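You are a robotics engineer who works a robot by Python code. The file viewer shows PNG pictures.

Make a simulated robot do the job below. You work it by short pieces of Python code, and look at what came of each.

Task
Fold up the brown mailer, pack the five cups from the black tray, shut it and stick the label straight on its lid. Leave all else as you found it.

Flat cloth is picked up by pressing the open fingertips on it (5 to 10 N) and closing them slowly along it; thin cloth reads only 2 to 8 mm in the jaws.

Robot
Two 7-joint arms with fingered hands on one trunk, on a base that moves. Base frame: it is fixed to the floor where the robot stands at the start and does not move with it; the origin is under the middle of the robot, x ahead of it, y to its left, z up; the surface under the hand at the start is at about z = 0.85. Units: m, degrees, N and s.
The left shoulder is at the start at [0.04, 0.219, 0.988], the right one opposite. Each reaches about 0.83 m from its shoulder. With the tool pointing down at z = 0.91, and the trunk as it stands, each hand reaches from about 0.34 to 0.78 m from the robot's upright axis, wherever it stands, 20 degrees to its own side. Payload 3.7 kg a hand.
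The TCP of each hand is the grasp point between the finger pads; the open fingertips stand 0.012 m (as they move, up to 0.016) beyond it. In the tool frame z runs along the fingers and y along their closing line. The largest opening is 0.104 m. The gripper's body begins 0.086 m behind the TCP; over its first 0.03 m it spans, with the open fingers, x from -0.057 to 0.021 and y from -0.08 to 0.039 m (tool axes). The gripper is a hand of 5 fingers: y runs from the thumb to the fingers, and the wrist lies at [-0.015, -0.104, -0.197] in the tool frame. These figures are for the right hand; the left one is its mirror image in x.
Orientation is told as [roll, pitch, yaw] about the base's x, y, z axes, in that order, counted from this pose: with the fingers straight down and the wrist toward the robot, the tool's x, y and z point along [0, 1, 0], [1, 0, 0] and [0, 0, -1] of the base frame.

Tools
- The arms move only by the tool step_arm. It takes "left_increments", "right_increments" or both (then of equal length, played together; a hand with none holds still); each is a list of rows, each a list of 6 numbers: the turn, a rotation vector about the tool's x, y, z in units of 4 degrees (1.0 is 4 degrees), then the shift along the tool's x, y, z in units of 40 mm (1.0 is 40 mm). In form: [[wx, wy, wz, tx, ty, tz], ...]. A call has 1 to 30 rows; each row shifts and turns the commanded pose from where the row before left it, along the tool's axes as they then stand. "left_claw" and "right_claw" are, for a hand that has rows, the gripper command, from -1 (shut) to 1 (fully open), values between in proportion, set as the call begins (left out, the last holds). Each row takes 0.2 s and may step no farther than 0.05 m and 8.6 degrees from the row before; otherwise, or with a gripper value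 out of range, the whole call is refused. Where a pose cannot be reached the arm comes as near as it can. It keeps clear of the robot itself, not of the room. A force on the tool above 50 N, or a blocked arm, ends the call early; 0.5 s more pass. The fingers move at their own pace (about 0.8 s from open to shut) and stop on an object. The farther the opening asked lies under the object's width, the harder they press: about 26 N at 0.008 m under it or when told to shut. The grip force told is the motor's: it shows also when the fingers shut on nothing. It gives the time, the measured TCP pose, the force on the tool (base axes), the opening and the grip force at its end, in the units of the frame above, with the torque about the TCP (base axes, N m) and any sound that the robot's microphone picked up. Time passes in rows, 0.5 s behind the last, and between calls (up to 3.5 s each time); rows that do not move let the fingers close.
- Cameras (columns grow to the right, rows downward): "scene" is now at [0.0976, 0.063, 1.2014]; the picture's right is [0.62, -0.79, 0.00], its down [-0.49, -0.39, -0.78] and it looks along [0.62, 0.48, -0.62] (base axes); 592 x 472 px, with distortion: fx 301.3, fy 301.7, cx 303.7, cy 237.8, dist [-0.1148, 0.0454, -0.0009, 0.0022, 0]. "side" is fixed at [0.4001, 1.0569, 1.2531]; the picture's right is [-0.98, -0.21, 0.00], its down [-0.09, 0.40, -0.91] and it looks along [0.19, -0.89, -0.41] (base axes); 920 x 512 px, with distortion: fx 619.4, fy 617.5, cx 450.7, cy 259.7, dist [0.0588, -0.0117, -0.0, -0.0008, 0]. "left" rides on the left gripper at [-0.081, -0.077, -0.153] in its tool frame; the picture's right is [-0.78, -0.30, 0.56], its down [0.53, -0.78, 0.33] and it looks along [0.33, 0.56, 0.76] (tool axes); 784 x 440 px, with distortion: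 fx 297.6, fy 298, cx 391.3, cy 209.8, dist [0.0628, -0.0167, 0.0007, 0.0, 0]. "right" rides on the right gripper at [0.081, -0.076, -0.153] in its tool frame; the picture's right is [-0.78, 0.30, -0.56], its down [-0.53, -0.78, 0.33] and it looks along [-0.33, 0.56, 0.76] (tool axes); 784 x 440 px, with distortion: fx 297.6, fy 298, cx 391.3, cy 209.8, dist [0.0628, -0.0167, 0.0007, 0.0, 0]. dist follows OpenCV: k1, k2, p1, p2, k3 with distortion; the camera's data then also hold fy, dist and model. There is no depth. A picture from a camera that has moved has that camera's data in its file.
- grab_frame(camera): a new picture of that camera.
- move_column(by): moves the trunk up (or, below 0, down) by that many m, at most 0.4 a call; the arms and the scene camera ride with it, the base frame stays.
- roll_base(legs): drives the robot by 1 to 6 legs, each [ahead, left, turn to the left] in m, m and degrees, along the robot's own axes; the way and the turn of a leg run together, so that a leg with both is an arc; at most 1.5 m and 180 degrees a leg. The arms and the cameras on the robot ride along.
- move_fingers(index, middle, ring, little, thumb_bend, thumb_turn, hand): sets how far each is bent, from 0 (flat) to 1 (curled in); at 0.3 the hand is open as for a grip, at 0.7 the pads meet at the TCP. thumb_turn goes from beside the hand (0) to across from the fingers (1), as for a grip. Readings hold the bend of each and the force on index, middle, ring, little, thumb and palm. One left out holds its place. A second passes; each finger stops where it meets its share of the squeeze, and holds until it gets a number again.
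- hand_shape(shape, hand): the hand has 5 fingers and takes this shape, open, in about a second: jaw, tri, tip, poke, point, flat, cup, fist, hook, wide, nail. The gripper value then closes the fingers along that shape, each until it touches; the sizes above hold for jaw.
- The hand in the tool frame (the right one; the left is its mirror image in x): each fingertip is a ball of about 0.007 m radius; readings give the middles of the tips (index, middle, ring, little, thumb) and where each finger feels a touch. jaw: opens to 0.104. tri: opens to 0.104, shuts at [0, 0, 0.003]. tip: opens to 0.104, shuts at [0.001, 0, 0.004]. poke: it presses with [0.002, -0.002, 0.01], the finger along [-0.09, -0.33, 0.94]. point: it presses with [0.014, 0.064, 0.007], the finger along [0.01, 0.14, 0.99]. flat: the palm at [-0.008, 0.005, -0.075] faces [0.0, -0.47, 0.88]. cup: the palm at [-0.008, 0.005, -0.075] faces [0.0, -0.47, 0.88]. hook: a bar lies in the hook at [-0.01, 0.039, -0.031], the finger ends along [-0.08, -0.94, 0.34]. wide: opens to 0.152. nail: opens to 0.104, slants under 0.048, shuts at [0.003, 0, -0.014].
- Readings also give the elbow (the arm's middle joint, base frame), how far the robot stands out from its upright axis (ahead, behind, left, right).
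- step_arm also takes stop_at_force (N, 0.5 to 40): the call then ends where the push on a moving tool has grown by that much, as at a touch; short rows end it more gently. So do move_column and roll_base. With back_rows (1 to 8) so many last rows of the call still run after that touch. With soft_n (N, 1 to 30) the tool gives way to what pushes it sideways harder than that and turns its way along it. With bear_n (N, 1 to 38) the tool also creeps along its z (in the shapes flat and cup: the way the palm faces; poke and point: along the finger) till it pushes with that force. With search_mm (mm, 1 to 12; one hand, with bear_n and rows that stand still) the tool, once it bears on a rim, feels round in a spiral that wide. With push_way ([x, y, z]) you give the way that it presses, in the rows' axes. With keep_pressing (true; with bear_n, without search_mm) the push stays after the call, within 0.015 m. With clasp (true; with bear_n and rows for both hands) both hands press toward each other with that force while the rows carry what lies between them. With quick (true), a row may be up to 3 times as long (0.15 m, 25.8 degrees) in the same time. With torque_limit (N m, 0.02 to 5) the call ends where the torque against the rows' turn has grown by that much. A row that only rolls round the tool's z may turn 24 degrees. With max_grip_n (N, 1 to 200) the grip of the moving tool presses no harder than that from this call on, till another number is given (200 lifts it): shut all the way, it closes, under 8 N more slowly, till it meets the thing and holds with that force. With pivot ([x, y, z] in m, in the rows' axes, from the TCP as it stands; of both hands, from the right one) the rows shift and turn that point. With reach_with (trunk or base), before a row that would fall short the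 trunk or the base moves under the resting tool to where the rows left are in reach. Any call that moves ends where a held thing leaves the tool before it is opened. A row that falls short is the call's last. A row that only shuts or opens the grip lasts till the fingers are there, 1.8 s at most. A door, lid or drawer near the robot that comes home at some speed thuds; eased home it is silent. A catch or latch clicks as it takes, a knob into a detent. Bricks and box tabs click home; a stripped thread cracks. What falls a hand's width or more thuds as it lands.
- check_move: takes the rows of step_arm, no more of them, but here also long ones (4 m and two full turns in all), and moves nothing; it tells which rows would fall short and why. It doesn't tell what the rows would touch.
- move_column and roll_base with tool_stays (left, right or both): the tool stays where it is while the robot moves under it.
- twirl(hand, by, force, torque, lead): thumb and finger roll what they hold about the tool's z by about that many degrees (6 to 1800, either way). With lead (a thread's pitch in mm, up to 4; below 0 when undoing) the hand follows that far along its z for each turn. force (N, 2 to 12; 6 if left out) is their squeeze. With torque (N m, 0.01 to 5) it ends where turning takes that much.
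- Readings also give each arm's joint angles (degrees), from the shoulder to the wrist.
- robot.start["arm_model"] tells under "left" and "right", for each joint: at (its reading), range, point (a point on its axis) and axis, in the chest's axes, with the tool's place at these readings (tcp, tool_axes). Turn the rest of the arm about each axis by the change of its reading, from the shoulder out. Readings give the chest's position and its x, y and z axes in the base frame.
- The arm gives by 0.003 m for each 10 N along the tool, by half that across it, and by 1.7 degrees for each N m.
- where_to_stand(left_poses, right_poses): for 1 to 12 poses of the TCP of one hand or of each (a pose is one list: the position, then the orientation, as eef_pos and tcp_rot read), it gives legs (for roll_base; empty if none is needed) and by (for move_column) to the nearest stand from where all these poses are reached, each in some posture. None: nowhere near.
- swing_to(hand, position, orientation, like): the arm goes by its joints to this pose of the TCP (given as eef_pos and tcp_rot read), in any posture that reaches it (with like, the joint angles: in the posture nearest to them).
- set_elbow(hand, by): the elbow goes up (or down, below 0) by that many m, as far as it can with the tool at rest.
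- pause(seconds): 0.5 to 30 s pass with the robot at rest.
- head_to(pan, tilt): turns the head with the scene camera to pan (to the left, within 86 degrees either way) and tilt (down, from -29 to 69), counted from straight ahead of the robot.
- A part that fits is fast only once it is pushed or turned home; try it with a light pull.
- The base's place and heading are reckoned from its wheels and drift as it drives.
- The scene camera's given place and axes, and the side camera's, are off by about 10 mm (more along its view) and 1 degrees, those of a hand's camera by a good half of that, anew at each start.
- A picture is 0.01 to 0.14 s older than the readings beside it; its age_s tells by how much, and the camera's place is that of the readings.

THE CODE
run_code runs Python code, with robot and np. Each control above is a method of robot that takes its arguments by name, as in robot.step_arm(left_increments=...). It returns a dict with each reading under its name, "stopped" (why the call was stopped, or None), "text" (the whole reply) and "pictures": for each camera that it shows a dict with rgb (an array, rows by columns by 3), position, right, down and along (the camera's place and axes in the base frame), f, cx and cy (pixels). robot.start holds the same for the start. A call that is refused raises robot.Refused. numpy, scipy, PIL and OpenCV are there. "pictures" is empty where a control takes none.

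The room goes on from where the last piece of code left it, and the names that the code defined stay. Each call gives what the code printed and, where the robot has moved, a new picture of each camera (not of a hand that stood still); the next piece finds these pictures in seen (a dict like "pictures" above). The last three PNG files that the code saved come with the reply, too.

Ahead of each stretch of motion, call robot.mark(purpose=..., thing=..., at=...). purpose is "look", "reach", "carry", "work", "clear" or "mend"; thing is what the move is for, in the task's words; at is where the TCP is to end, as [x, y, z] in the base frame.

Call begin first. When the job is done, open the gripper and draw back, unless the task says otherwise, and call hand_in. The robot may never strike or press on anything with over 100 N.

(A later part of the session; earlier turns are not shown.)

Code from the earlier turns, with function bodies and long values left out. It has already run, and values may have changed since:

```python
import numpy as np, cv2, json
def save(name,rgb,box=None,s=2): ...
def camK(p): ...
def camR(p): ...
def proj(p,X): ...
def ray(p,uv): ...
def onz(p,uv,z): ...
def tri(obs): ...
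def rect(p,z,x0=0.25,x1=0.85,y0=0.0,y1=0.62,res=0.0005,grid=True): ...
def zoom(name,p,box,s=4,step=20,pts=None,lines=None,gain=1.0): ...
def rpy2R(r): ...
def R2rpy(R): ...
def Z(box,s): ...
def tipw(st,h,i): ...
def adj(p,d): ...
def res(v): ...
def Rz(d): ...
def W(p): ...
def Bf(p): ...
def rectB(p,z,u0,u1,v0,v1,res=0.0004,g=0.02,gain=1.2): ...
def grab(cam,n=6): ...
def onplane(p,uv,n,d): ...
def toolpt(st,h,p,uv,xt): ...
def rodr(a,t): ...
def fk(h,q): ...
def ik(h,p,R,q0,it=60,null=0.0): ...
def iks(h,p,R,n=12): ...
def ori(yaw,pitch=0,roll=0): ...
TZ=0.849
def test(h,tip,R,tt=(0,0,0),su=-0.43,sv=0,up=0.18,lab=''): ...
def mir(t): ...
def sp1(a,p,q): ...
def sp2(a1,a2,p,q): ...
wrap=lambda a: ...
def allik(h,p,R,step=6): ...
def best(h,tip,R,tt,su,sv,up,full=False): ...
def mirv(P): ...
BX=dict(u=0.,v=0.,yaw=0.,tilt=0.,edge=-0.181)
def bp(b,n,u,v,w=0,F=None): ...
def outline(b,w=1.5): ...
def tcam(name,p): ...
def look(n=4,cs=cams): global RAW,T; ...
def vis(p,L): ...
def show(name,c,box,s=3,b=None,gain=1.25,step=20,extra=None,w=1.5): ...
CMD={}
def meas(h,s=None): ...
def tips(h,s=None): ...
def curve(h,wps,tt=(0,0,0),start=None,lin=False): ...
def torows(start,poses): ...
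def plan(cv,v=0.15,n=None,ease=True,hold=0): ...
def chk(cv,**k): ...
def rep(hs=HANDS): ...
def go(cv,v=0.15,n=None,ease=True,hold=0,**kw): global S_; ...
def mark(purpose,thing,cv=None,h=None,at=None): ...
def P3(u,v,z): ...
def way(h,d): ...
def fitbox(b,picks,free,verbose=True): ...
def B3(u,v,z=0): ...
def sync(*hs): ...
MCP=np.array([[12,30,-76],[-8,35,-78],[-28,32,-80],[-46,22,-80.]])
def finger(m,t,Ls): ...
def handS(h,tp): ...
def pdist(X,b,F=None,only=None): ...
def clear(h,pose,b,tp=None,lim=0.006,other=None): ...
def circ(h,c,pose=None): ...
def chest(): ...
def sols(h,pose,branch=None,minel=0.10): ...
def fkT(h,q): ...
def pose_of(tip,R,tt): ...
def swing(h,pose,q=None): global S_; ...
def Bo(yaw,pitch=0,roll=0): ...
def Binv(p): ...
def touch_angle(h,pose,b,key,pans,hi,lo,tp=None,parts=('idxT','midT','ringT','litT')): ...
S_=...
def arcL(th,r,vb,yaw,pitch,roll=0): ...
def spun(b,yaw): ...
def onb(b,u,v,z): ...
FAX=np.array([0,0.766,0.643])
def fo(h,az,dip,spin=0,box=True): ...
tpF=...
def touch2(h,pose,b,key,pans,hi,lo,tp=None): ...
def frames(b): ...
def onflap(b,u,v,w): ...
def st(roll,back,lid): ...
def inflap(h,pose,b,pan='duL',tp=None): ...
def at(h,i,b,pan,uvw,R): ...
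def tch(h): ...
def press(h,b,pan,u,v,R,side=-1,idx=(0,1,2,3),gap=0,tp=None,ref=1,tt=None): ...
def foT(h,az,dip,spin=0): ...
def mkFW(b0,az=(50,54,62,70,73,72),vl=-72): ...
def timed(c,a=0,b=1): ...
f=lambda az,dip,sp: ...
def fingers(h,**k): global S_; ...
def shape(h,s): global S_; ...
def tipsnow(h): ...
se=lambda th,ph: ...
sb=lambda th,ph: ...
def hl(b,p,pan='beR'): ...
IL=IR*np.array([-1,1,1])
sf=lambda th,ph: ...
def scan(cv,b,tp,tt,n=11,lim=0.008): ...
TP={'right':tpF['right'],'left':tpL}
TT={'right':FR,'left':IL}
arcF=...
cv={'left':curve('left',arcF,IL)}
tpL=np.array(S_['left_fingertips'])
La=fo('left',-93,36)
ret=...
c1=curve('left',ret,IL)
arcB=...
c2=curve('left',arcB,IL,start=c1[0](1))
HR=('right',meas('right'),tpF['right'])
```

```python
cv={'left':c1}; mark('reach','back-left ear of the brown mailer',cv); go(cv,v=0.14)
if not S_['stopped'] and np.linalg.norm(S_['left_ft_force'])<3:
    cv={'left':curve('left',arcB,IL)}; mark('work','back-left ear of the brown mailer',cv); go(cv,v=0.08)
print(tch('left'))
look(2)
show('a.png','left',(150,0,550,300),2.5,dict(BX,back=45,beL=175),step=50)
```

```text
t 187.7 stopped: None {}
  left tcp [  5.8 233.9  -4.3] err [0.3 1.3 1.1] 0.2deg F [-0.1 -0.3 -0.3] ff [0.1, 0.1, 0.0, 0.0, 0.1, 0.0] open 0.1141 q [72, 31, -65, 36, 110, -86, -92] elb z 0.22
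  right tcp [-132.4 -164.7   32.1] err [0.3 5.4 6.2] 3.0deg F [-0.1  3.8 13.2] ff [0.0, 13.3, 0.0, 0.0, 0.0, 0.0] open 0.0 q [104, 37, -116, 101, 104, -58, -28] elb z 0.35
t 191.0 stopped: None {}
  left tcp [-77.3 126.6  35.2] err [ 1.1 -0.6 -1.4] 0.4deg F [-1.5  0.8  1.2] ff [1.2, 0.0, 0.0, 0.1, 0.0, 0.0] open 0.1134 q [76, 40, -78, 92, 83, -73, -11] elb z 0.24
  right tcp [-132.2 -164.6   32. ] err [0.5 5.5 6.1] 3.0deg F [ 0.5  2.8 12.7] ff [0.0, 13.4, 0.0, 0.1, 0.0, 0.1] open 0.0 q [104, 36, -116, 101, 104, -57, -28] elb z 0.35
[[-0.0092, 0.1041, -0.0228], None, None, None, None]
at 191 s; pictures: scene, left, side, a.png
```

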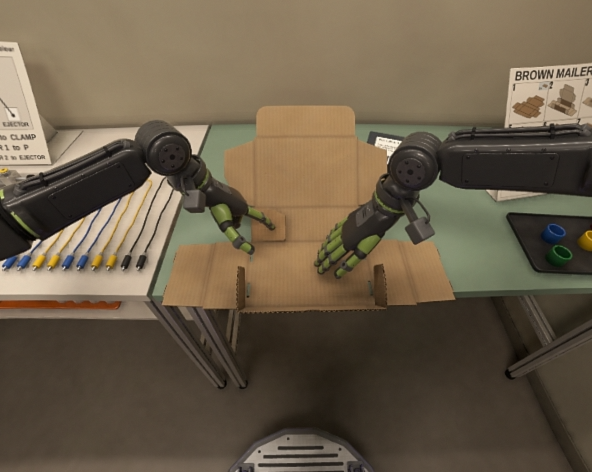

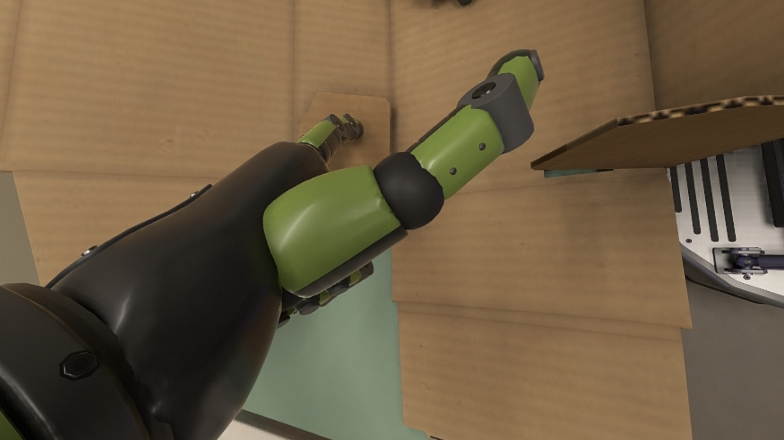

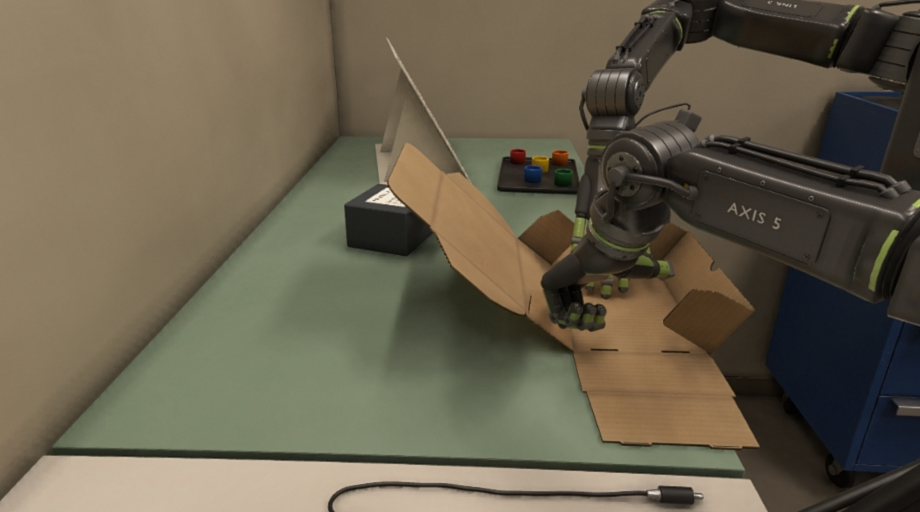

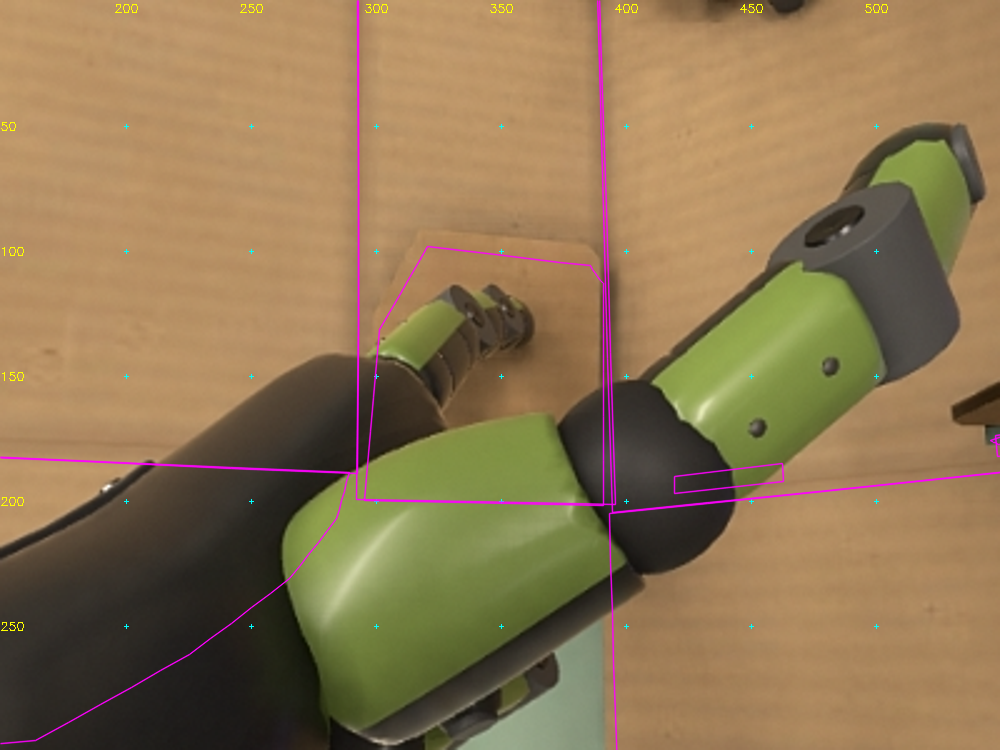

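```python
look(3,['scene','side'])
za=Z((140,180),3)
show('a.png','scene',(140,180,500,350),3,dict(BX,back=33,beL=165,front=56),step=50)
# white table's front edge
print(onz(T['scene'],np.array([[140,295],[60,297],[5,298]]),TZ))
BX.update(back=48,beL=84,front=56)
for az in(-40,-50,-60,-70):
  for dip in(5,15):
    for sp in(0,25,50):
        ps=pose_of(B3(-58,252,-11),fo('left',az,dip,sp),IL); s=sols('left',ps,False); s2=sols('left',ps,True)
        print((az,dip,sp),clear('left',ps,BX,tpL,lim=0.022),(round(s[0][0]),np.round(s[0][1]).astype(int).tolist()) if s else None,round(s2[0][0]) if s2 else None)
```

```text
[[-0.18461176  0.28075869  0.849     ]
 [-0.19185579  0.44111503  0.849     ]
 [-0.19495676  0.55028513  0.849     ]]
(-40, 5, 0) {'idx/inL': -6, 'idxT/inL': -6, 'idx/table': 20, 'idxT/table': 9} (29, [-37, 42, 12, 111, 120, -32, -88]) 33
(-40, 5, 25) {'idx/inL': -5, 'idxT/inL': -5, 'idx/table': 18, 'idxT/table': 9} (28, [-38, 48, 6, 109, 135, -32, -77]) 35
(-40, 5, 50) {'idx/inL': -4, 'idxT/inL': -3, 'idx/table': 17, 'idxT/table': 10} (35, [42, 81, -108, 108, -129, -42, -131]) 36
(-40, 15, 0) {'idx/inL': -8, 'idxT/inL': -8, 'idx/table': 18, 'idxT/table': 9} (26, [-38, 42, 18, 118, 94, -38, -60]) 26
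(-40, 15, 25) {'idx/inL': -7, 'idxT/inL': -7, 'idx/table': 17, 'idxT/table': 10} (27, [-37, 86, -18, 117, -136, -19, -145]) 27
(-40, 15, 50) {'idx/inL': -7, 'idxT/inL': -5, 'idx/table': 16, 'idxT/table': 10} (28, [54, 87, -114, 116, -133, -27, -124]) 28
(-50, 5, 0) {'idx/inL': -6, 'idxT/inL': -6, 'idx/table': 18, 'idxT/table': 8, 'lit/table': 18} (31, [-31, 51, 6, 103, 133, -40, -97]) 41
(-50, 5, 25) {'idx/inL': -6, 'idxT/inL': -5, 'idx/table': 16, 'idxT/table': 9} (33, [-30, 48, 6, 101, 131, -48, -73]) 43
(-50, 5, 50) {'idx/inL': -3, 'idxT/inL': -3, 'idx/table': 14, 'idxT/table': 10} (21, [-31, 53, 0, 100, 143, -48, -59]) 44
(-50, 15, 0) {'idx/inL': -8, 'idxT/inL': -8, 'idx/table': 17, 'idxT/table': 9, 'lit/table': 21} (32, [-34, 54, 12, 111, 113, -40, -75]) 33
(-50, 15, 25) {'idx/inL': -7, 'idxT/inL': -7, 'idx/table': 15, 'idxT/table': 9} (33, [-33, 51, 12, 109, 114, -47, -54]) 35
(-50, 15, 50) {'idx/inL': -6, 'idxT/inL': -5, 'idx/table': 13, 'idxT/table': 10} (32, [-34, 49, 12, 109, 118, -52, -34]) 35
(-60, 5, 0) {'idx/inL': -6, 'idxT/inL': -6, 'idx/table': 16, 'idxT/table': 8, 'mid/table': 22, 'ring/table': 11, 'palm/table': 8, 'lit/table': 2, 'litT/table': 14} (30, [-20, 54, 0, 94, 134, -52, -99]) 50
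(-60, 5, 25) {'idx/inL': -5, 'idxT/inL': -5, 'idx/table': 13, 'idxT/table': 9, 'ring/table': 20, 'lit/table': 13, 'palm/table': 16} (32, [-20, 52, 0, 93, 132, -59, -76]) 51
(-60, 5, 50) {'idx/inL': -3, 'idxT/inL': -3, 'idx/table': 11, 'idxT/table': 10} (30, [-20, 50, 0, 92, 134, -65, -53]) 52
(-60, 15, 0) {'idx/inL': -8, 'idxT/inL': -8, 'idx/table': 15, 'idxT/table': 8, 'ring/table': 13, 'palm/table': 9, 'lit/table': 4, 'litT/table': 17} (42, [-24, 56, 6, 102, 118, -51, -82]) 42
(-60, 15, 25) {'idx/inL': -7, 'idxT/inL': -7, 'idx/table': 12, 'idxT/table': 9, 'ring/table': 20, 'lit/table': 14, 'palm/table': 17} (43, [-23, 54, 6, 101, 119, -58, -61]) 43
(-60, 15, 50) {'idx/inL': -5, 'idxT/inL': -5, 'idx/table': 11, 'idxT/table': 10} (41, [-24, 53, 6, 100, 123, -62, -40]) 44
(-70, 5, 0) {'idx/inL': -6, 'idxT/inL': -6, 'idx/table': 13, 'idxT/table': 8, 'mid/table': 11, 'midT/table': 20, 'palm/table': -13, 'ring/table': -3, 'ringT/table': 7, 'lit/table': -10, 'litT/table': -6, 'flange/table': 21} (34, [-8, 53, -6, 85, 130, -66, -100]) 59
(-70, 5, 25) {'idx/inL': -5, 'idxT/inL': -5, 'idx/table': 10, 'idxT/table': 9, 'mid/table': 19, 'palm/table': -4, 'ring/table': 4, 'lit/table': -5, 'litT/table': 20} (29, [-6, 56, -12, 83, 135, -69, -80]) 57
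(-70, 5, 50) {'idx/inL': -3, 'idxT/inL': -3, 'idx/table': 8, 'idxT/table': 8, 'ring/table': 14, 'palm/table': 12, 'lit/table': 11} (27, [-7, 55, -12, 83, 137, -75, -57]) 51
(-70, 15, 0) {'idx/inL': -8, 'idxT/inL': -8, 'idx/table': 13, 'idxT/table': 8, 'mid/table': 13, 'palm/table': -4, 'ring/table': -1, 'ringT/table': 10, 'lit/table': -10, 'litT/table': -3} (46, [-10, 55, 0, 93, 118, -65, -87]) 51
(-70, 15, 25) {'idx/inL': -7, 'idxT/inL': -7, 'idx/table': 10, 'idxT/table': 9, 'mid/table': 19, 'palm/table': -4, 'ring/table': 4, 'lit/table': -4} (44, [-10, 54, 0, 92, 118, -71, -64]) 52
(-70, 15, 50) {'idx/inL': -5, 'idxT/inL': -5, 'idx/table': 8, 'idxT/table': 8, 'ring/table': 15, 'palm/table': 14, 'lit/table': 13} (39, [-12, 53, 0, 91, 122, -76, -43]) 53
at 191 s; pictures: a.png
```

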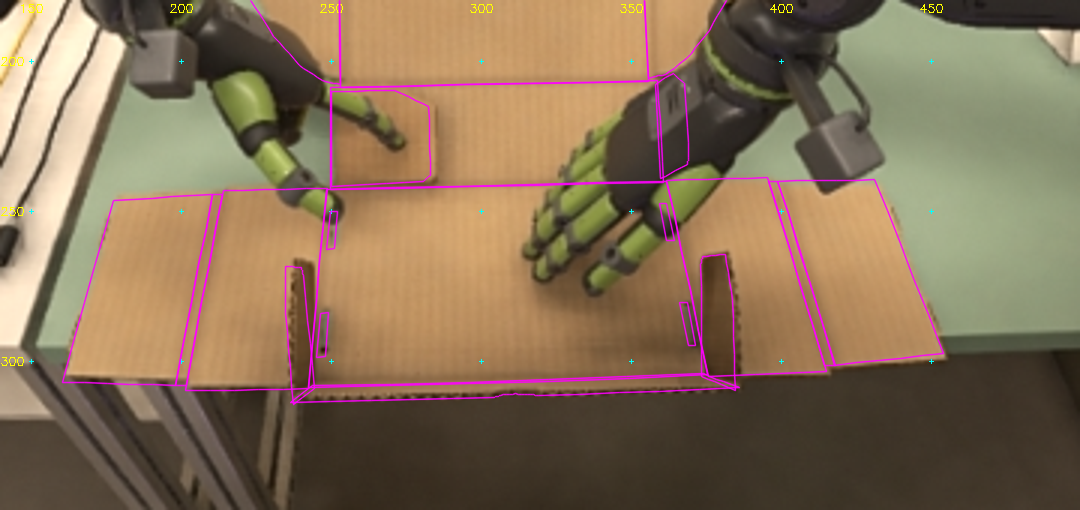

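```python
BX['v']-=0.002; BX.update(feL=88)
Lb=fo('left',-52,10,15)
ret=[(B3(72,84,48),fo('left',-63,54)),(B3(50,108,52),fo('left',-68,52)),(B3(36,140,54),fo('left',-68,48)),(B3(-25,205,54),fo('left',-62,34,5)),(B3(-88,258,28),fo('left',-55,18,12)),(B3(-96,274,-8),Lb),(B3(-84,268,-22),Lb),(B3(-59,250,-21),Lb)]
c1=curve('left',ret,IL); scan({'left':c1},BX,TP,TT,n=17,lim=0.012)
def flapP(beta,r,u,s=1):
    b=np.radians(beta); return B3(u,s*(120.7+r*np.cos(b)+9*np.sin(b)),1.5+r*np.sin(b)-9*np.cos(b))
lift=[(flapP(3,129,-58),Lb),(flapP(22,125,-54),fo('left',-54,12,13)),(flapP(46,110,-48),fo('left',-60,17,9)),(flapP(70,86,-42),fo('left',-67,24,4)),(flapP(95,66,-38),fo('left',-73,31,0)),(flapP(118,62,-36),fo('left',-76,36,0))]
c2=curve('left',lift,IL,start=c1[0](1)); HR=('right',meas('right'),tpF['right'])
for t in np.linspace(0,1,13):
    ps=c2[0](t); p=ps[0]+ps[1]@IL; s=sols('left',ps,False)
    r=touch2('left',ps,BX,'outL',['outL','topL','inL'],140,-20,tpL)
    print(round(t,2),np.round(Binv(p)),round(s[0][0]) if s else None,r,{k:v for k,v in clear('left',ps,dict(BX,outL=r[0]+2 if r else 0),tpL,other=HR,lim=0.01).items()})
chk({'left':c1},v=0.15)
```

```text
0.00 l [94, 73, 35] {'idxT/back': 0, 'idx/beL': 4, 'palm/beL': 6, 'mid/beL': -5} 51
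0.06 l [76, 81, 47] {'idx/beL': 5, 'mid/beL': 4} 46
0.12 l [59, 95, 51] {'idx/beL': 4} 43
0.19 l [47, 114, 53] {'idx/beL': -4, 'idxT/beL': -3} 41
0.25 l [38, 135, 54] {'idx/beL': 6, 'idxT/beL': 4} 39
0.31 l [26, 154, 54] {} 36
0.38 l [11, 171, 54] {} 33
0.44 l [-5, 187, 54] {} 30
0.50 l [-22, 202, 54] {} 27
0.56 l [-40, 217, 52] {} 25
0.62 l [-59, 232, 47] {} 25
0.69 l [-77, 246, 38] {} 25
0.75 l [-88, 258, 28] {} 20
0.81 l [-94, 270, 9] {} 28
0.88 l [-95, 273, -13] {} 28
0.94 l [-78, 264, -22] {'idx/inL': 10, 'idxT/inL': 10} 32
1.00 l [-59, 250, -21] {'idx/inL': -1, 'idxT/inL': 3, 'idxT/table': 10} 36
0.0 [-59. 250. -21.] 36 (0.0, 'idx', 'inL', [-73, 273, -9]) {'idx/inL': 4, 'idxT/inL': 8, 'idxT/table': 10}
0.08 [-58. 250.  -2.] 36 (7.0, 'idx', 'inL', [-72, 273, -8]) {'idx/inL': 4, 'idxT/inL': 7, 'idxT/table': 9}
0.17 [-57. 248.  17.] 34 (15.0, 'idx', 'inL', [-70, 273, -10]) {'idx/inL': 5, 'idxT/inL': 7}
0.25 [-55. 242.  35.] 32 (22.0, 'idx', 'inL', [-68, 272, -9]) {'idx/inL': 4, 'idxT/inL': 5}
0.33 [-52. 233.  51.] 29 (29.0, 'idx', 'inL', [-65, 271, -8]) {'idx/inL': 3, 'idxT/inL': 3}
0.42 [-50. 219.  66.] 27 (38.0, 'idx', 'inL', [-56, 255, -8]) {'idx/inL': 4, 'idxT/inL': 4}
0.5 [-48. 203.  75.] 25 (46.0, 'idx', 'inL', [-53, 247, -9]) {'idx/inL': 4, 'idxT/inL': 4}
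0.58 [-45. 185.  77.] 25 (53.0, 'idx', 'inL', [-49, 237, -8]) {'idx/inL': 2, 'idxT/inL': 2}
0.67 [-43. 166.  79.] 24 (64.0, 'idxT', 'inL', [-42, 209, -8]) {'idxT/outL': 9, 'idxT/topL': 5, 'idx/inL': 5, 'idxT/inL': 3}
0.75 [-41. 149.  78.] 25 (74.0, 'idxT', 'topL', [-40, 201, -8]) {'idxT/outL': 3, 'idxT/topL': 2, 'idx/inL': 7, 'idxT/inL': 2}
0.83 [-39. 134.  72.] 25 (84.0, 'idxT', 'outL', [-38, 191, -8]) {'idxT/feL': 6, 'idxT/outL': 1, 'idx/topL': 9, 'idxT/topL': 2, 'idx/inL': 8, 'idxT/inL': 5}
0.92 [-37. 118.  66.] 26 (99.0, 'idxT', 'outL', [-37, 183, -9]) {'idx/feL': -2, 'idxT/feL': -8, 'idxT/outL': 2, 'idxT/topL': 7}
1.0 [-36. 100.  60.] 27 (117.0, 'idxT', 'outL', [-35, 181, -9]) {'idx/feL': -4, 'idxT/feL': 3, 'idxT/outL': 2, 'idxT/topL': 9}
rows 13 every row is in reach
left fingertips at the last pose, as now bent (base frame): [[0.236, 0.517, 0.826], [0.163, 0.594, 0.79], [0.169, 0.609, 0.789], [0.177, 0.624, 0.788], [0.109, 0.515, 0.838]]
at 191 s; pictures: scene, side
```

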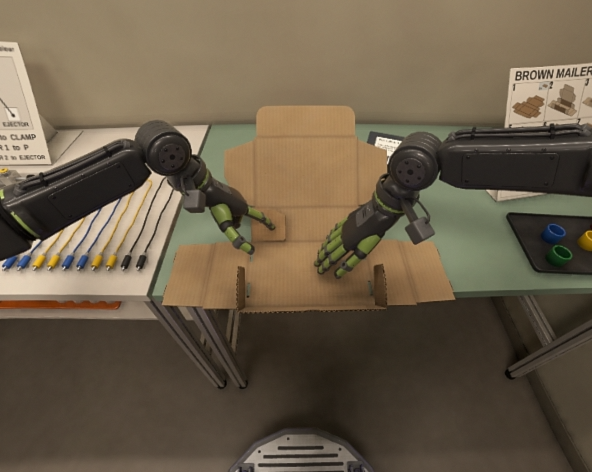

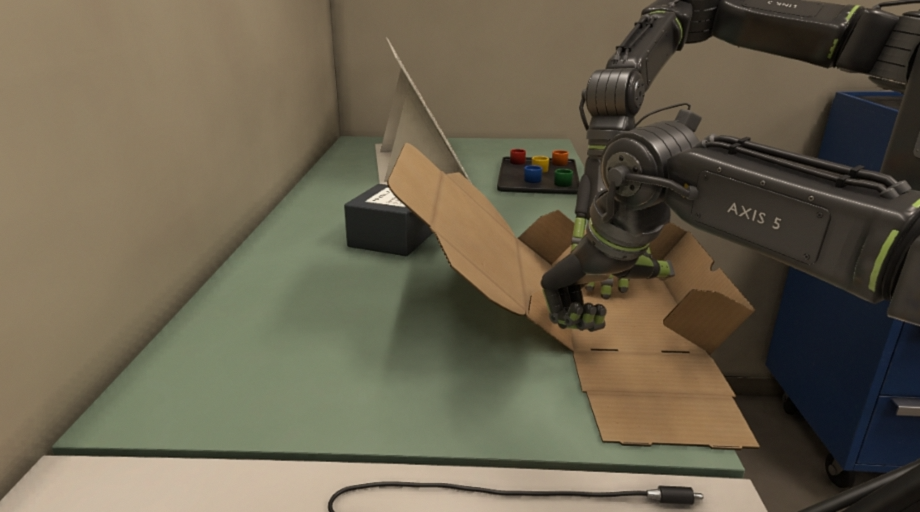

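```python
cv={'left':c1}; mark('reach','left side wall of the brown mailer',cv); go(cv,v=0.13)
print(tch('left'),np.round(Binv(tips('left')[0])))
look(2)
show('a.png','side',(520,280,900,512),2.5,BX,step=50)
```

```text
t 196.3 stopped: None {}
  left tcp [-249.3  255.1  -92. ] err [ 0.3 -0.6 -0.5] 0.4deg F [-0.4  0.4  0.9] ff [0.0, 0.0, 0.0, 0.0, 0.0, 0.0] open 0.1139 q [-21, 28, 22, 103, 98, -69, -65] elb z 0.03
  right tcp [-132.3 -164.3   32.5] err [0.3 5.8 6.6] 2.9deg F [ 1.3  1.2 12.7] ff [0.0, 12.9, 0.0, 0.0, 0.1, 0.0] open 0.0 q [103, 36, -116, 101, 104, -57, -28] elb z 0.35
None [-59. 248. -22.]
at 196 s; pictures: scene, left, side, a.png
```

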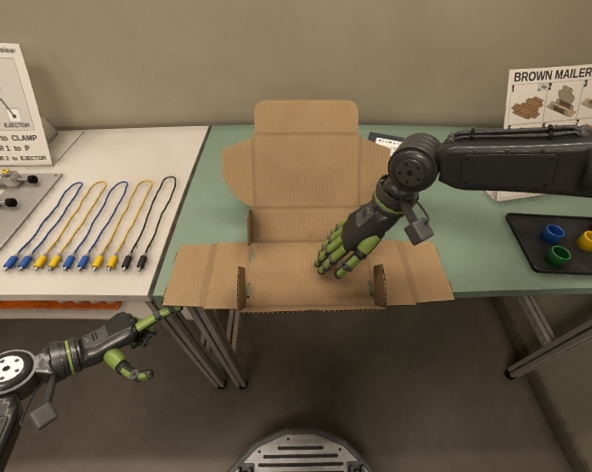

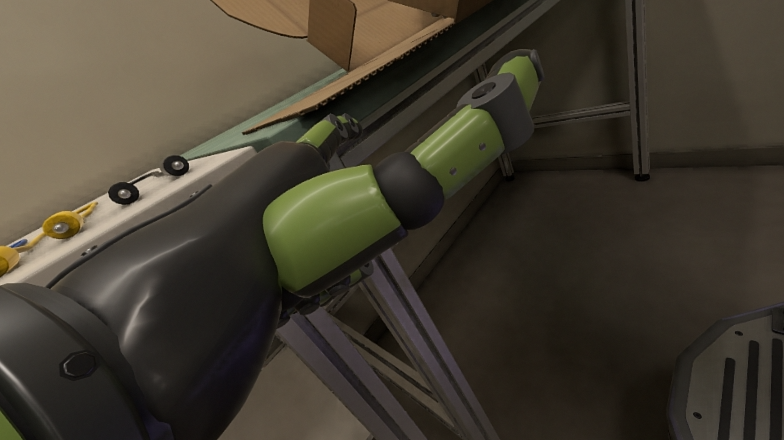

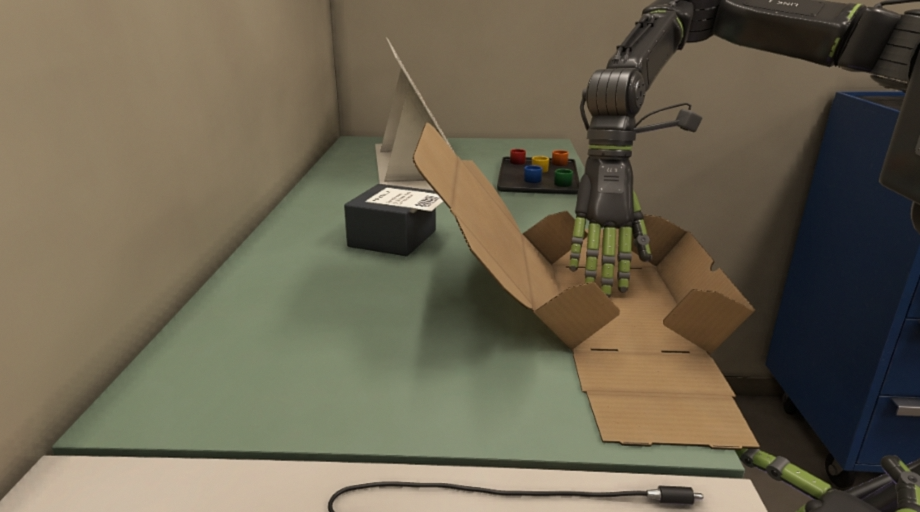

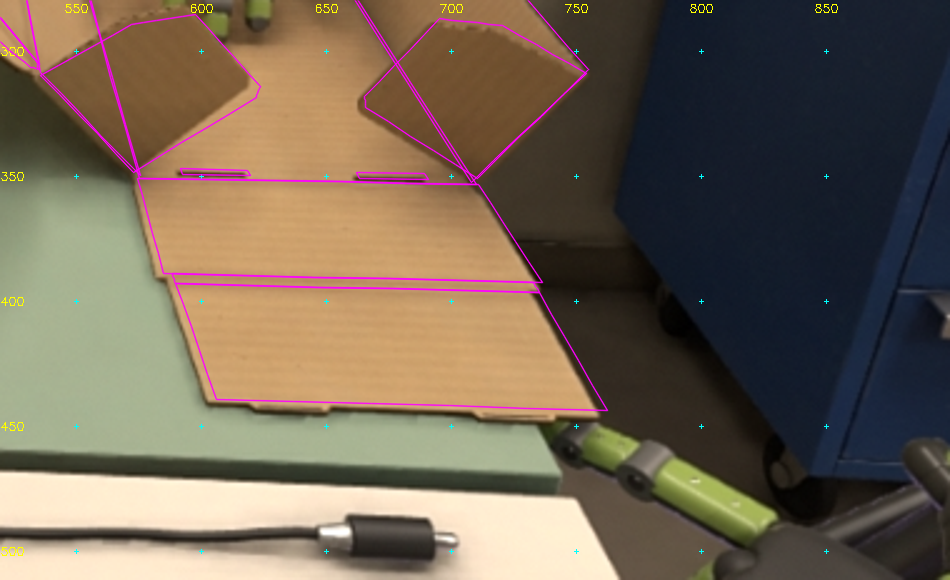

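```python
BX['u']+=0.001; BX['yaw']-=0.3; BX['v']+=0.001; BX.update(back=44,beL=86)
lift=[(flapP(3,129,-57),Lb),(flapP(22,124,-51),fo('left',-54,12,13)),(flapP(46,110,-46),fo('left',-60,17,9)),(flapP(70,86,-40),fo('left',-67,24,4)),(flapP(95,66,-36),fo('left',-73,31,0)),(flapP(116,62,-35),fo('left',-76,36,0))]
cv={'left':curve('left',lift,IL)}; mark('work','left side wall of the brown mailer',cv); go(cv,v=0.08)
print(tch('left'),np.round(Binv(tips('left')[0])),np.round(Bf(S_['left_elbow'])-[0,0,TZ],3))
look(2)
show('a.png','scene',(140,160,440,350),3.5,dict(BX,outL=116),step=50)
```

```text
t 199.7 stopped: None {}
  left tcp [-180.5  154.1   31.9] err [ 0.8 -0.9  3.1] 1.6deg F [-2.4  0.3  5.7] ff [11.8, 0.0, 0.0, 0.0, 0.1, 0.0] open 0.1142 q [23, 42, -16, 116, 80, -85, -37] elb z 0.09
  right tcp [-132.4 -164.4   32.5] err [0.2 5.7 6.6] 2.9deg F [ 0.8  1.3 12.5] ff [0.1, 12.7, 0.0, 0.0, 0.0, 0.0] open 0.0 q [103, 36, -116, 101, 104, -57, -28] elb z 0.35
[[-0.0153, 0.1105, -0.0327], None, None, None, None] [-37.  95.  75.] [-0.428  0.4    0.088]
at 200 s; pictures: scene, left, side, a.png
```

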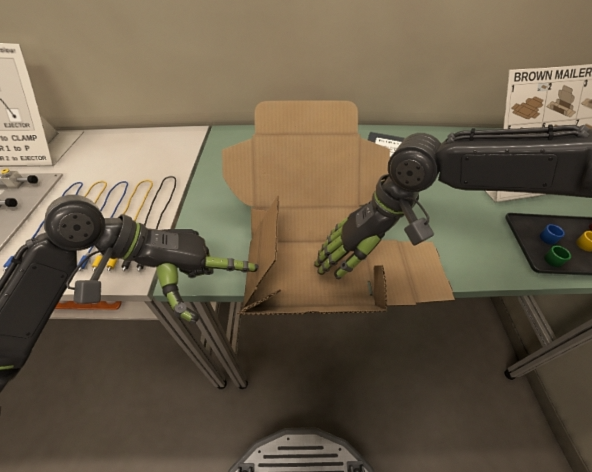

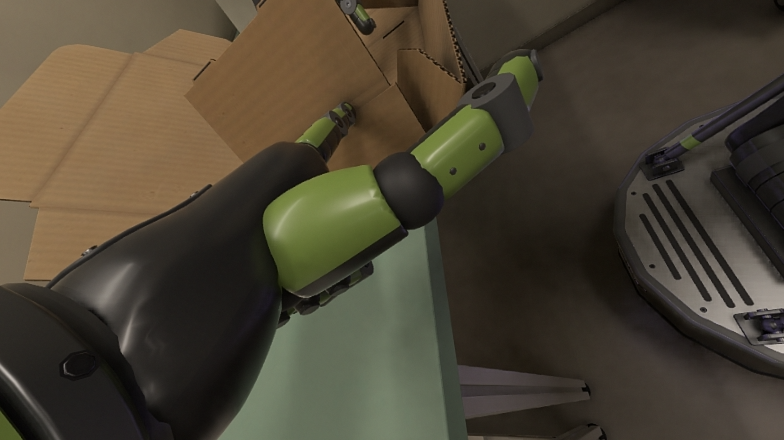

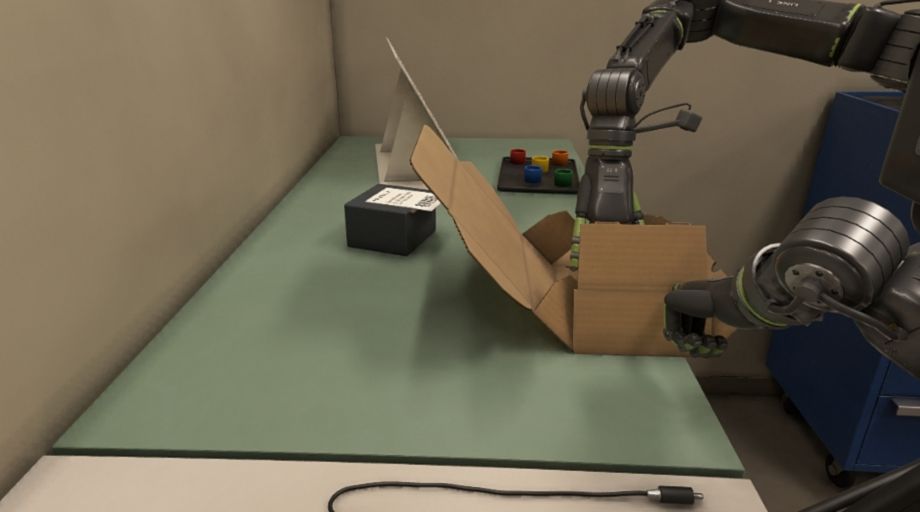

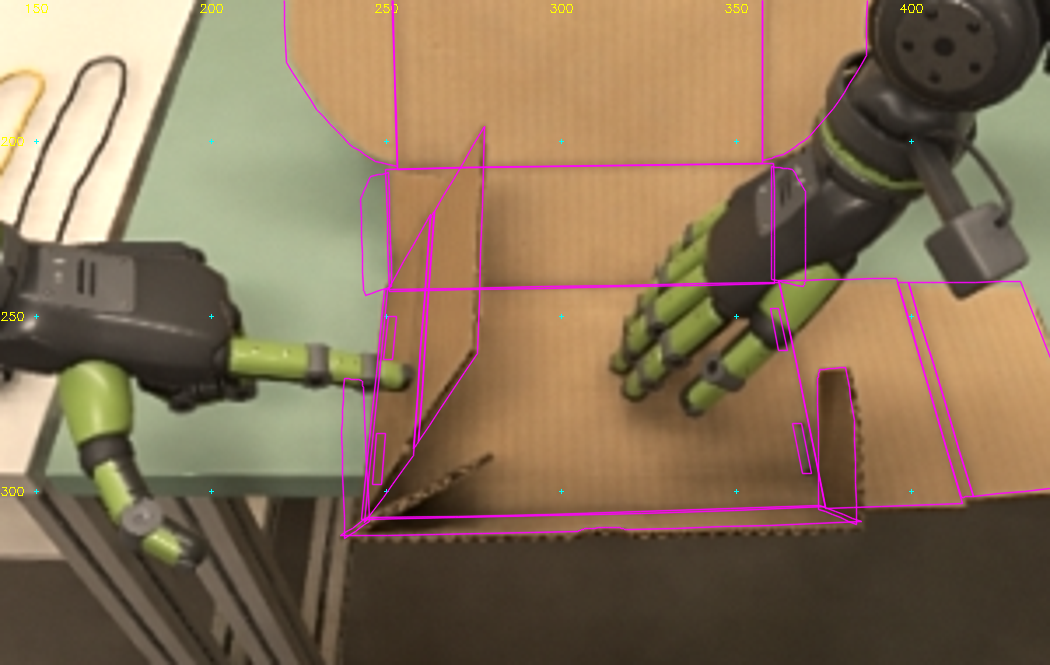

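```python
print(MCP)
tpRf=np.array(tpF['right']); N_,X_,r_=handS('right',tpRf)
NAX=np.array([0,-0.643,0.766])
for n,x,r in zip(N_,X_,r_):
    if n[:3] in('lit','thb','idx','rin'): print(n,'x %.0f f %.0f n %.0f r %.1f'%(x[0]*1e3,x@FAX*1e3,x@NAX*1e3,r*1e3))
show('a.png','right',(250,0,700,330),2.2,None,step=50)
```

```text
[[ 12.  30. -76.]
 [ -8.  35. -78.]
 [-28.  32. -80.]
 [-46.  22. -80.]]
idx x 12 f -26 n -78 r 10.0
idx x 12 f -12 n -82 r 9.7
idx x 12 f 2 n -86 r 9.3
idx x 12 f 16 n -90 r 9.0
idx x 12 f 16 n -90 r 9.0
idx x 12 f 29 n -88 r 8.5
idx x 13 f 42 n -87 r 8.0
idxT x 13 f 42 n -87 r 8.0
idxT x 13 f 51 n -83 r 7.8
idxT x 13 f 59 n -80 r 7.5
ring x -28 f -27 n -82 r 10.0
ring x -29 f -13 n -85 r 9.7
ring x -30 f 2 n -88 r 9.3
ring x -30 f 16 n -90 r 9.0
ring x -30 f 16 n -90 r 9.0
ring x -31 f 29 n -89 r 8.5
ring x -32 f 42 n -87 r 8.0
ringT x -32 f 42 n -87 r 8.0
ringT x -32 f 50 n -84 r 7.8
ringT x -33 f 59 n -80 r 7.5
lit x -46 f -35 n -75 r 10.0
lit x -47 f -24 n -80 r 9.7
lit x -49 f -12 n -84 r 9.3
lit x -50 f -1 n -89 r 9.0
lit x -50 f -1 n -89 r 9.0
lit x -52 f 9 n -87 r 8.5
lit x -53 f 19 n -85 r 8.0
litT x -53 f 19 n -85 r 8.0
litT x -54 f 26 n -81 r 7.8
litT x -55 f 33 n -77 r 7.5
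thb x 8 f -83 n -56 r 15.0
thb x 13 f -68 n -57 r 14.3
thb x 18 f -53 n -59 r 13.7
thb x 23 f -38 n -60 r 13.0
thb x 23 f -38 n -60 r 10.0
thb x 28 f -22 n -64 r 9.5
thb x 34 f -5 n -67 r 9.0
thbT x 34 f -5 n -67 r 9.0
thbT x 37 f 4 n -70 r 8.7
thbT x 40 f 14 n -73 r 8.3
at 200 s; pictures: a.png
```

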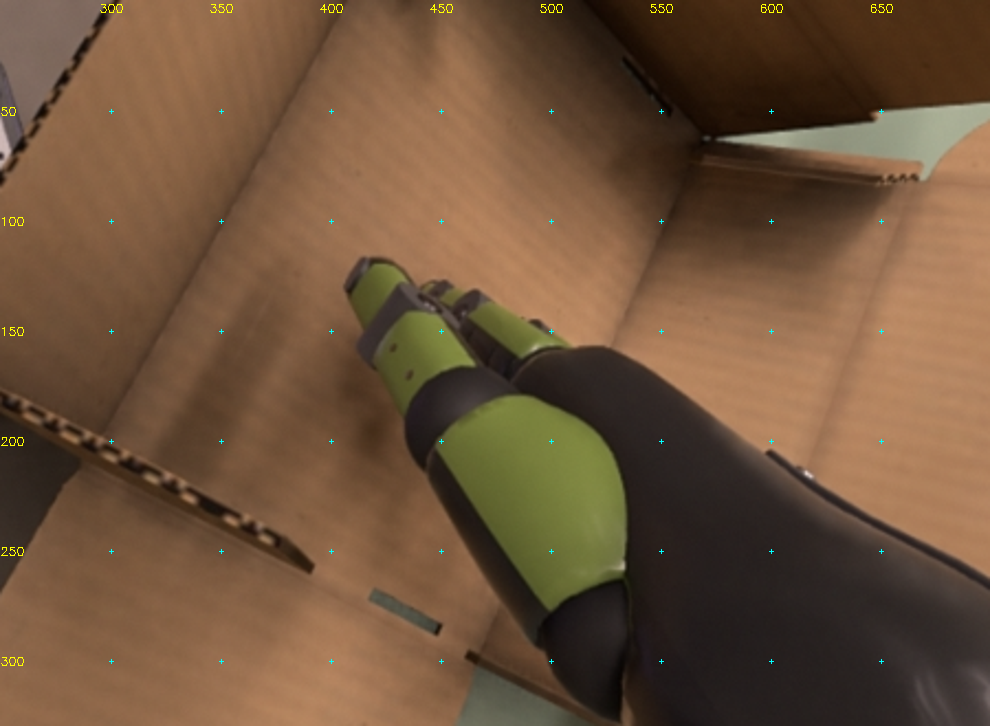

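```python
LIT=np.array([-0.0506,0,0])-0.0763*NAX
THB=np.array([0.0355,0,0])-0.0687*NAX
def KR(al,gap=0,spin=None,l=43,dip=8,dv=0):
    a=np.radians(al); h=71-l*3/47.5; an=a-np.radians(3.6); rr=8+gap
    u=77+h*np.sin(a)-l*np.cos(a)+rr*np.sin(an); z=1.5+h*np.cos(a)+l*np.sin(a)+rr*np.cos(an)
    return (B3(u,-119.5+dv,z),fo('right',90,dip,spin if spin is not None else max(al-14,8)))
for al in(46,35,25,15,7):
    p,R=KR(al); ps=pose_of(p,R,LIT); s=sols('right',ps,False)
    print(al,np.round(Binv(p)),'thumb',np.round(Binv(ps[0]+R@THB)),clear('right',ps,dict(BX,back=90-al,front=60,outL=57),tpRf,lim=0.012),(round(s[0][0]),np.round(s[0][1]).astype(int).tolist(),np.round(s[0][2]-[0,0,TZ],2)) if s else None)
B5=dict(BX,outL=58)
for u in(-135,-110,-87):
  for az,dip,sp in[(-85,58,0),(-85,66,0),(-80,62,-20),(-95,62,0)]:
    ps=pose_of(B3(u,15,50),fo('left',az,dip,sp),IL); s=sols('left',ps,False)
    r=touch2('left',ps,B5,'front',['front'],95,30,tpL)
    print(u,(az,dip,sp),r,clear('left',ps,dict(B5,front=max(r[0]+2,56) if r else 56),tpL,lim=0.015,other=('right',pose_of(*KR(7),LIT),tpRf)),round(s[0][0]) if s else None)
```

```text
46 [ 102. -119.   86.] thumb [  25. -114.  125.] {'ring/beR': 11, 'lit/beR': 9} (34, [50, 40, -48, 69, 128, -81, -52], array([-0.33, -0.44,  0.14]))
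35 [  85. -119.   89.] thumb [   2. -116.  112.] {'ring/beR': 11, 'lit/beR': 9} (36, [44, 41, -42, 76, 123, -79, -60], array([-0.35, -0.44,  0.13]))
25 [  70. -119.   89.] thumb [ -16. -118.   98.] {'ring/beR': 10, 'lit/beR': 9} (41, [41, 44, -42, 81, 123, -74, -69], array([-0.36, -0.45,  0.13]))
15 [  55. -119.   86.] thumb [ -32. -119.   91.] {'thb/feR': 2, 'thbT/feR': 2, 'lit/beR': 10} (40, [36, 43, -36, 85, 120, -75, -70], array([-0.38, -0.45,  0.11]))
7 [  43. -119.   83.] thumb [ -43. -119.   87.] {'thb/feR': -7, 'thbT/feR': -7, 'lit/beR': 10} (42, [34, 45, -36, 87, 120, -73, -70], array([-0.39, -0.46,  0.11]))
-135 (-85, 58, 0) (48.0, 'idxT', 'front', [-158, 17, -4]) {'idx/front': 8, 'idxT/front': 7, 'mid/front': 5, 'lit/feL': 14, 'litT/feL': 14} 14
-135 (-85, 66, 0) (48.0, 'idxT', 'front', [-158, 16, -4]) {'idx/front': 8, 'idxT/front': 7, 'mid/front': 14} 17
-135 (-80, 62, -20) (47.0, 'idxT', 'front', [-151, 17, -8]) {'idx/front': 10, 'idxT/front': 8, 'mid/front': 15} 14
-135 (-95, 62, 0) (49.0, 'idxT', 'front', [-157, 16, -5]) {'idx/front': 8, 'idxT/front': 7, 'mid/front': 11} 20
-110 (-85, 58, 0) (91.0, 'ring', 'front', [-160, 86, -3]) {'mid/front': 12, 'ring/front': 1, 'ringT/front': 11, 'lit/front': 12, 'ring/feL': 15, 'ringT/feL': 15} 20
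-110 (-85, 66, 0) (71.0, 'idx', 'front', [-150, 15, -9]) {'idx/front': 2, 'idxT/front': 2, 'mid/front': 5} 22
-110 (-80, 62, -20) (69.0, 'idx', 'front', [-151, 16, -9]) {'idx/front': 2, 'idxT/front': 2, 'mid/front': 11} 19
-110 (-95, 62, 0) (90.0, 'mid', 'front', [-158, 76, -7]) {'mid/front': 2, 'midT/front': 11, 'ring/front': 6} 26
-87 (-85, 58, 0) (95.0, 'mid', 'front', [-153, 81, -2]) {'idx/front': 8, 'idxT/front': 6, 'mid/front': -5, 'midT/front': 5, 'ring/front': 6, 'ringT/front': 13, 'mid/feL': 10, 'midT/feL': 10} 25
-87 (-85, 66, 0) (90.0, 'idx', 'front', [-143, 15, -9]) {'idx/front': 2, 'idxT/front': 2, 'mid/front': 2} 27
-87 (-80, 62, -20) (90.0, 'idxT', 'front', [-125, 17, -8]) {'idx/front': 5, 'idxT/front': 1, 'mid/front': 6} 24
-87 (-95, 62, 0) (90.0, 'idx', 'front', [-143, 16, -9]) {'idx/front': 2, 'idxT/front': 1, 'mid/front': 5} 31
at 200 s; pictures: none, as the robot has not moved
```

```python
LP=fo('left',-86,66,-15)
cL=curve('left',[(B3(-42,150,70),fo('left',-76,36)),(B3(-62,192,66),fo('left',-76,36)),(B3(-118,185,72),fo('left',-80,42)),(B3(-150,110,80),fo('left',-88,58,-8)),(B3(-146,30,70),LP),(B3(-136,18,56),LP)],IL)
p0=CMD['right'][0]+CMD['right'][1]@LIT; print(np.round(Binv(p0)))
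cR=curve('right',[(p0+[0,-0.004,0.04],None),(B3(82,-100,128),fo('right',88,35,16)),KR(46,gap=16)],LIT)
cv={'left':cL,'right':timed(cR,0.22,1)}
TT={'right':LIT,'left':IL}; TP={'right':tpRf,'left':tpL}
def bfun(t):
    ps=cL[0](t); r=touch2('left',ps,BX,'outL',['outL','topL','inL'],125,57,tpL) if t<0.3 else None
    return dict(BX,outL=r[0]+2 if r else 58)
scan(cv,bfun,TP,TT,n=17,lim=0.012)
chk(cv,v=0.15)
```

```text
[ 51. -65.  57.]
0.00 l [-35, 102, 61] {'idx/feL': -3, 'idxT/feL': 1, 'idxT/outL': 2, 'idxT/topL': 9} 29 r [51, -65, 57] {'idx/base': 12, 'idxT/base': -6, 'mid/base': 6, 'midT/base': -6, 'ringT/base': -5, 'idxT/table': -3, 'mid/table': 9, 'midT/table': -8, 'ringT/table': -2} 45
0.06 l [-37, 123, 67] {'idx/feL': 2, 'idxT/feL': -5, 'idx/outL': 10, 'idxT/outL': 1, 'idx/topL': 9, 'idxT/topL': 6, 'idx/inL': 10, 'idxT/inL': 8} 29 r [51, -65, 57] {'idx/base': 12, 'idxT/base': -6, 'mid/base': 6, 'midT/base': -6, 'ringT/base': -5, 'idxT/table': -3, 'mid/table': 9, 'midT/table': -8, 'ringT/table': -2} 45
0.12 l [-40, 143, 70] {'idx/outL': 11, 'idxT/outL': 2, 'idx/topL': 7, 'idxT/topL': 3, 'idx/inL': 5, 'idxT/inL': 4} 29 r [51, -65, 57] {'idx/base': 12, 'idxT/base': -6, 'mid/base': 6, 'midT/base': -6, 'ringT/base': -5, 'idxT/table': -3, 'mid/table': 9, 'midT/table': -8, 'ringT/table': -2} 45
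0.19 l [-46, 165, 69] {'idxT/outL': 5, 'idx/topL': 11, 'idxT/topL': 4, 'idx/inL': 2, 'idxT/inL': 2} 30 r [51, -65, 57] {'idx/base': 12, 'idxT/base': -6, 'mid/base': 6, 'midT/base': -6, 'ringT/base': -5, 'idxT/table': -3, 'mid/table': 9, 'midT/table': -8, 'ringT/table': -2} 45
0.25 l [-55, 187, 67] {'idx/inL': 12, 'idxT/inL': 12} 30 r [51, -65, 58] {'idxT/base': -4, 'mid/base': 8, 'midT/base': -7, 'ringT/base': -4, 'idxT/table': -1, 'mid/table': 10, 'midT/table': -8, 'ringT/table': -1} 45
0.31 l [-70, 192, 66] {} 28 r [51, -66, 70] {'idxT/base': 8, 'midT/base': 1, 'ringT/base': 8, 'idxT/table': 11, 'midT/table': 4, 'ringT/table': 11} 44
0.38 l [-93, 190, 69] {} 24 r [51, -68, 90] {} 43
0.44 l [-115, 186, 71] {} 19 r [52, -72, 103] {} 44
0.50 l [-127, 178, 74] {} 16 r [57, -78, 114] {} 45
0.56 l [-138, 160, 77] {} 13 r [66, -87, 122] {} 48
0.62 l [-146, 137, 79] {'lit/inL': 11} 10 r [77, -96, 127] {} 47
0.69 l [-150, 114, 80] {} 10 r [86, -103, 127] {} 44
0.75 l [-150, 93, 80] {} 10 r [94, -109, 123] {} 40
0.81 l [-150, 70, 78] {} 11 r [101, -113, 115] {} 37
0.88 l [-148, 48, 75] {} 12 r [107, -117, 107] {} 36
0.94 l [-146, 30, 70] {} 14 r [111, -119, 100] {} 33
1.00 l [-136, 18, 56] {'idxT/front': 9} 17 r [112, -119, 98] {} 33
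rows 22 every row is in reach
left fingertips at the last pose, as now bent (base frame): [[0.199, 0.269, 0.907], [0.216, 0.364, 0.975], [0.231, 0.364, 0.983], [0.246, 0.363, 0.989], [0.111, 0.34, 0.97]]
right fingertips at the last pose, as now bent (base frame): [[0.409, 0.238, 0.974], [0.429, 0.25, 0.963], [0.447, 0.242, 0.951], [0.468, 0.219, 0.939], [0.389, 0.191, 0.989]]
at 200 s; pictures: scene, side
```

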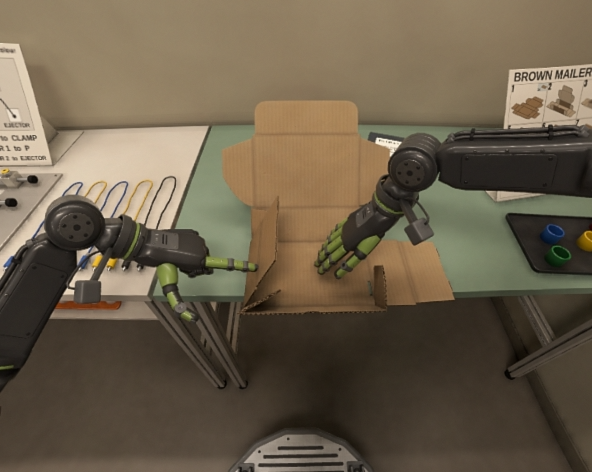

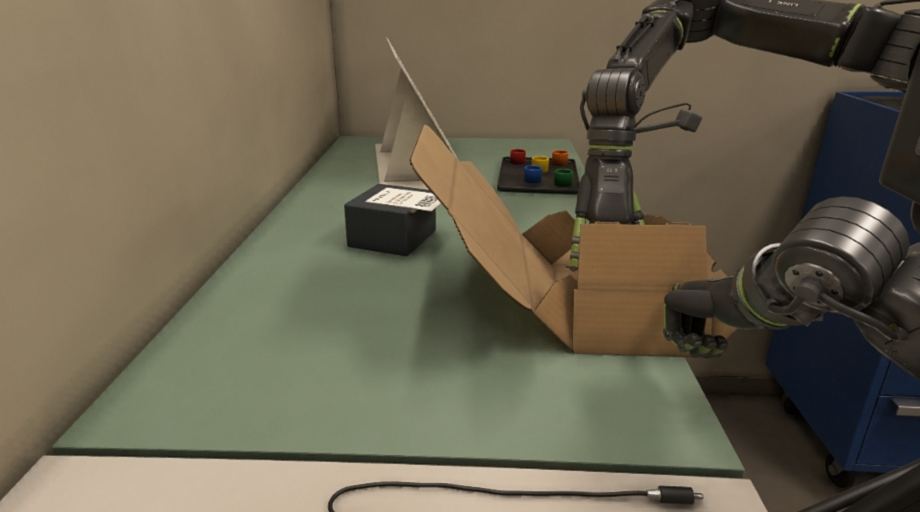

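```python
cL=curve('left',[(B3(-42,150,72),fo('left',-76,36)),(B3(-66,196,66),fo('left',-75,35)),(B3(-128,190,72),fo('left',-78,41)),(B3(-158,112,80),fo('left',-88,58,-8)),(B3(-148,30,70),LP),(B3(-138,18,56),LP)],IL)
cv={'left':cL,'right':timed(cR,0.22,1)}
bad=[(be,round(t,2),c) for be in(48,56,64) for t in np.linspace(0.33,1,21) for c in [clear('left',cL[0](t),dict(BX,outL=be),tpL,lim=0.005)] if c]
print(bad); r=chk(cv,v=0.15)
if not bad and 'every row' in r['text']:
    mark('reach','back and front walls of the brown mailer',cv,'right'); go(cv,v=0.15)
    look(3)
    show('a.png','scene',(140,130,500,350),3,dict(BX,outL=57),step=50)
    show('b.png','side',(400,100,850,420),2.3,dict(BX,outL=57),step=50)
```

```text
[(48, np.float64(0.33), {'idx/inL': 3, 'idxT/inL': 3})]
rows 22 every row is in reach
left fingertips at the last pose, as now bent (base frame): [[0.197, 0.269, 0.907], [0.214, 0.363, 0.975], [0.228, 0.364, 0.982], [0.244, 0.362, 0.989], [0.109, 0.34, 0.97]]
right fingertips at the last pose, as now bent (base frame): [[0.409, 0.238, 0.974], [0.429, 0.25, 0.963], [0.447, 0.242, 0.951], [0.468, 0.219, 0.939], [0.389, 0.191, 0.989]]
at 200 s; pictures: scene, side
```

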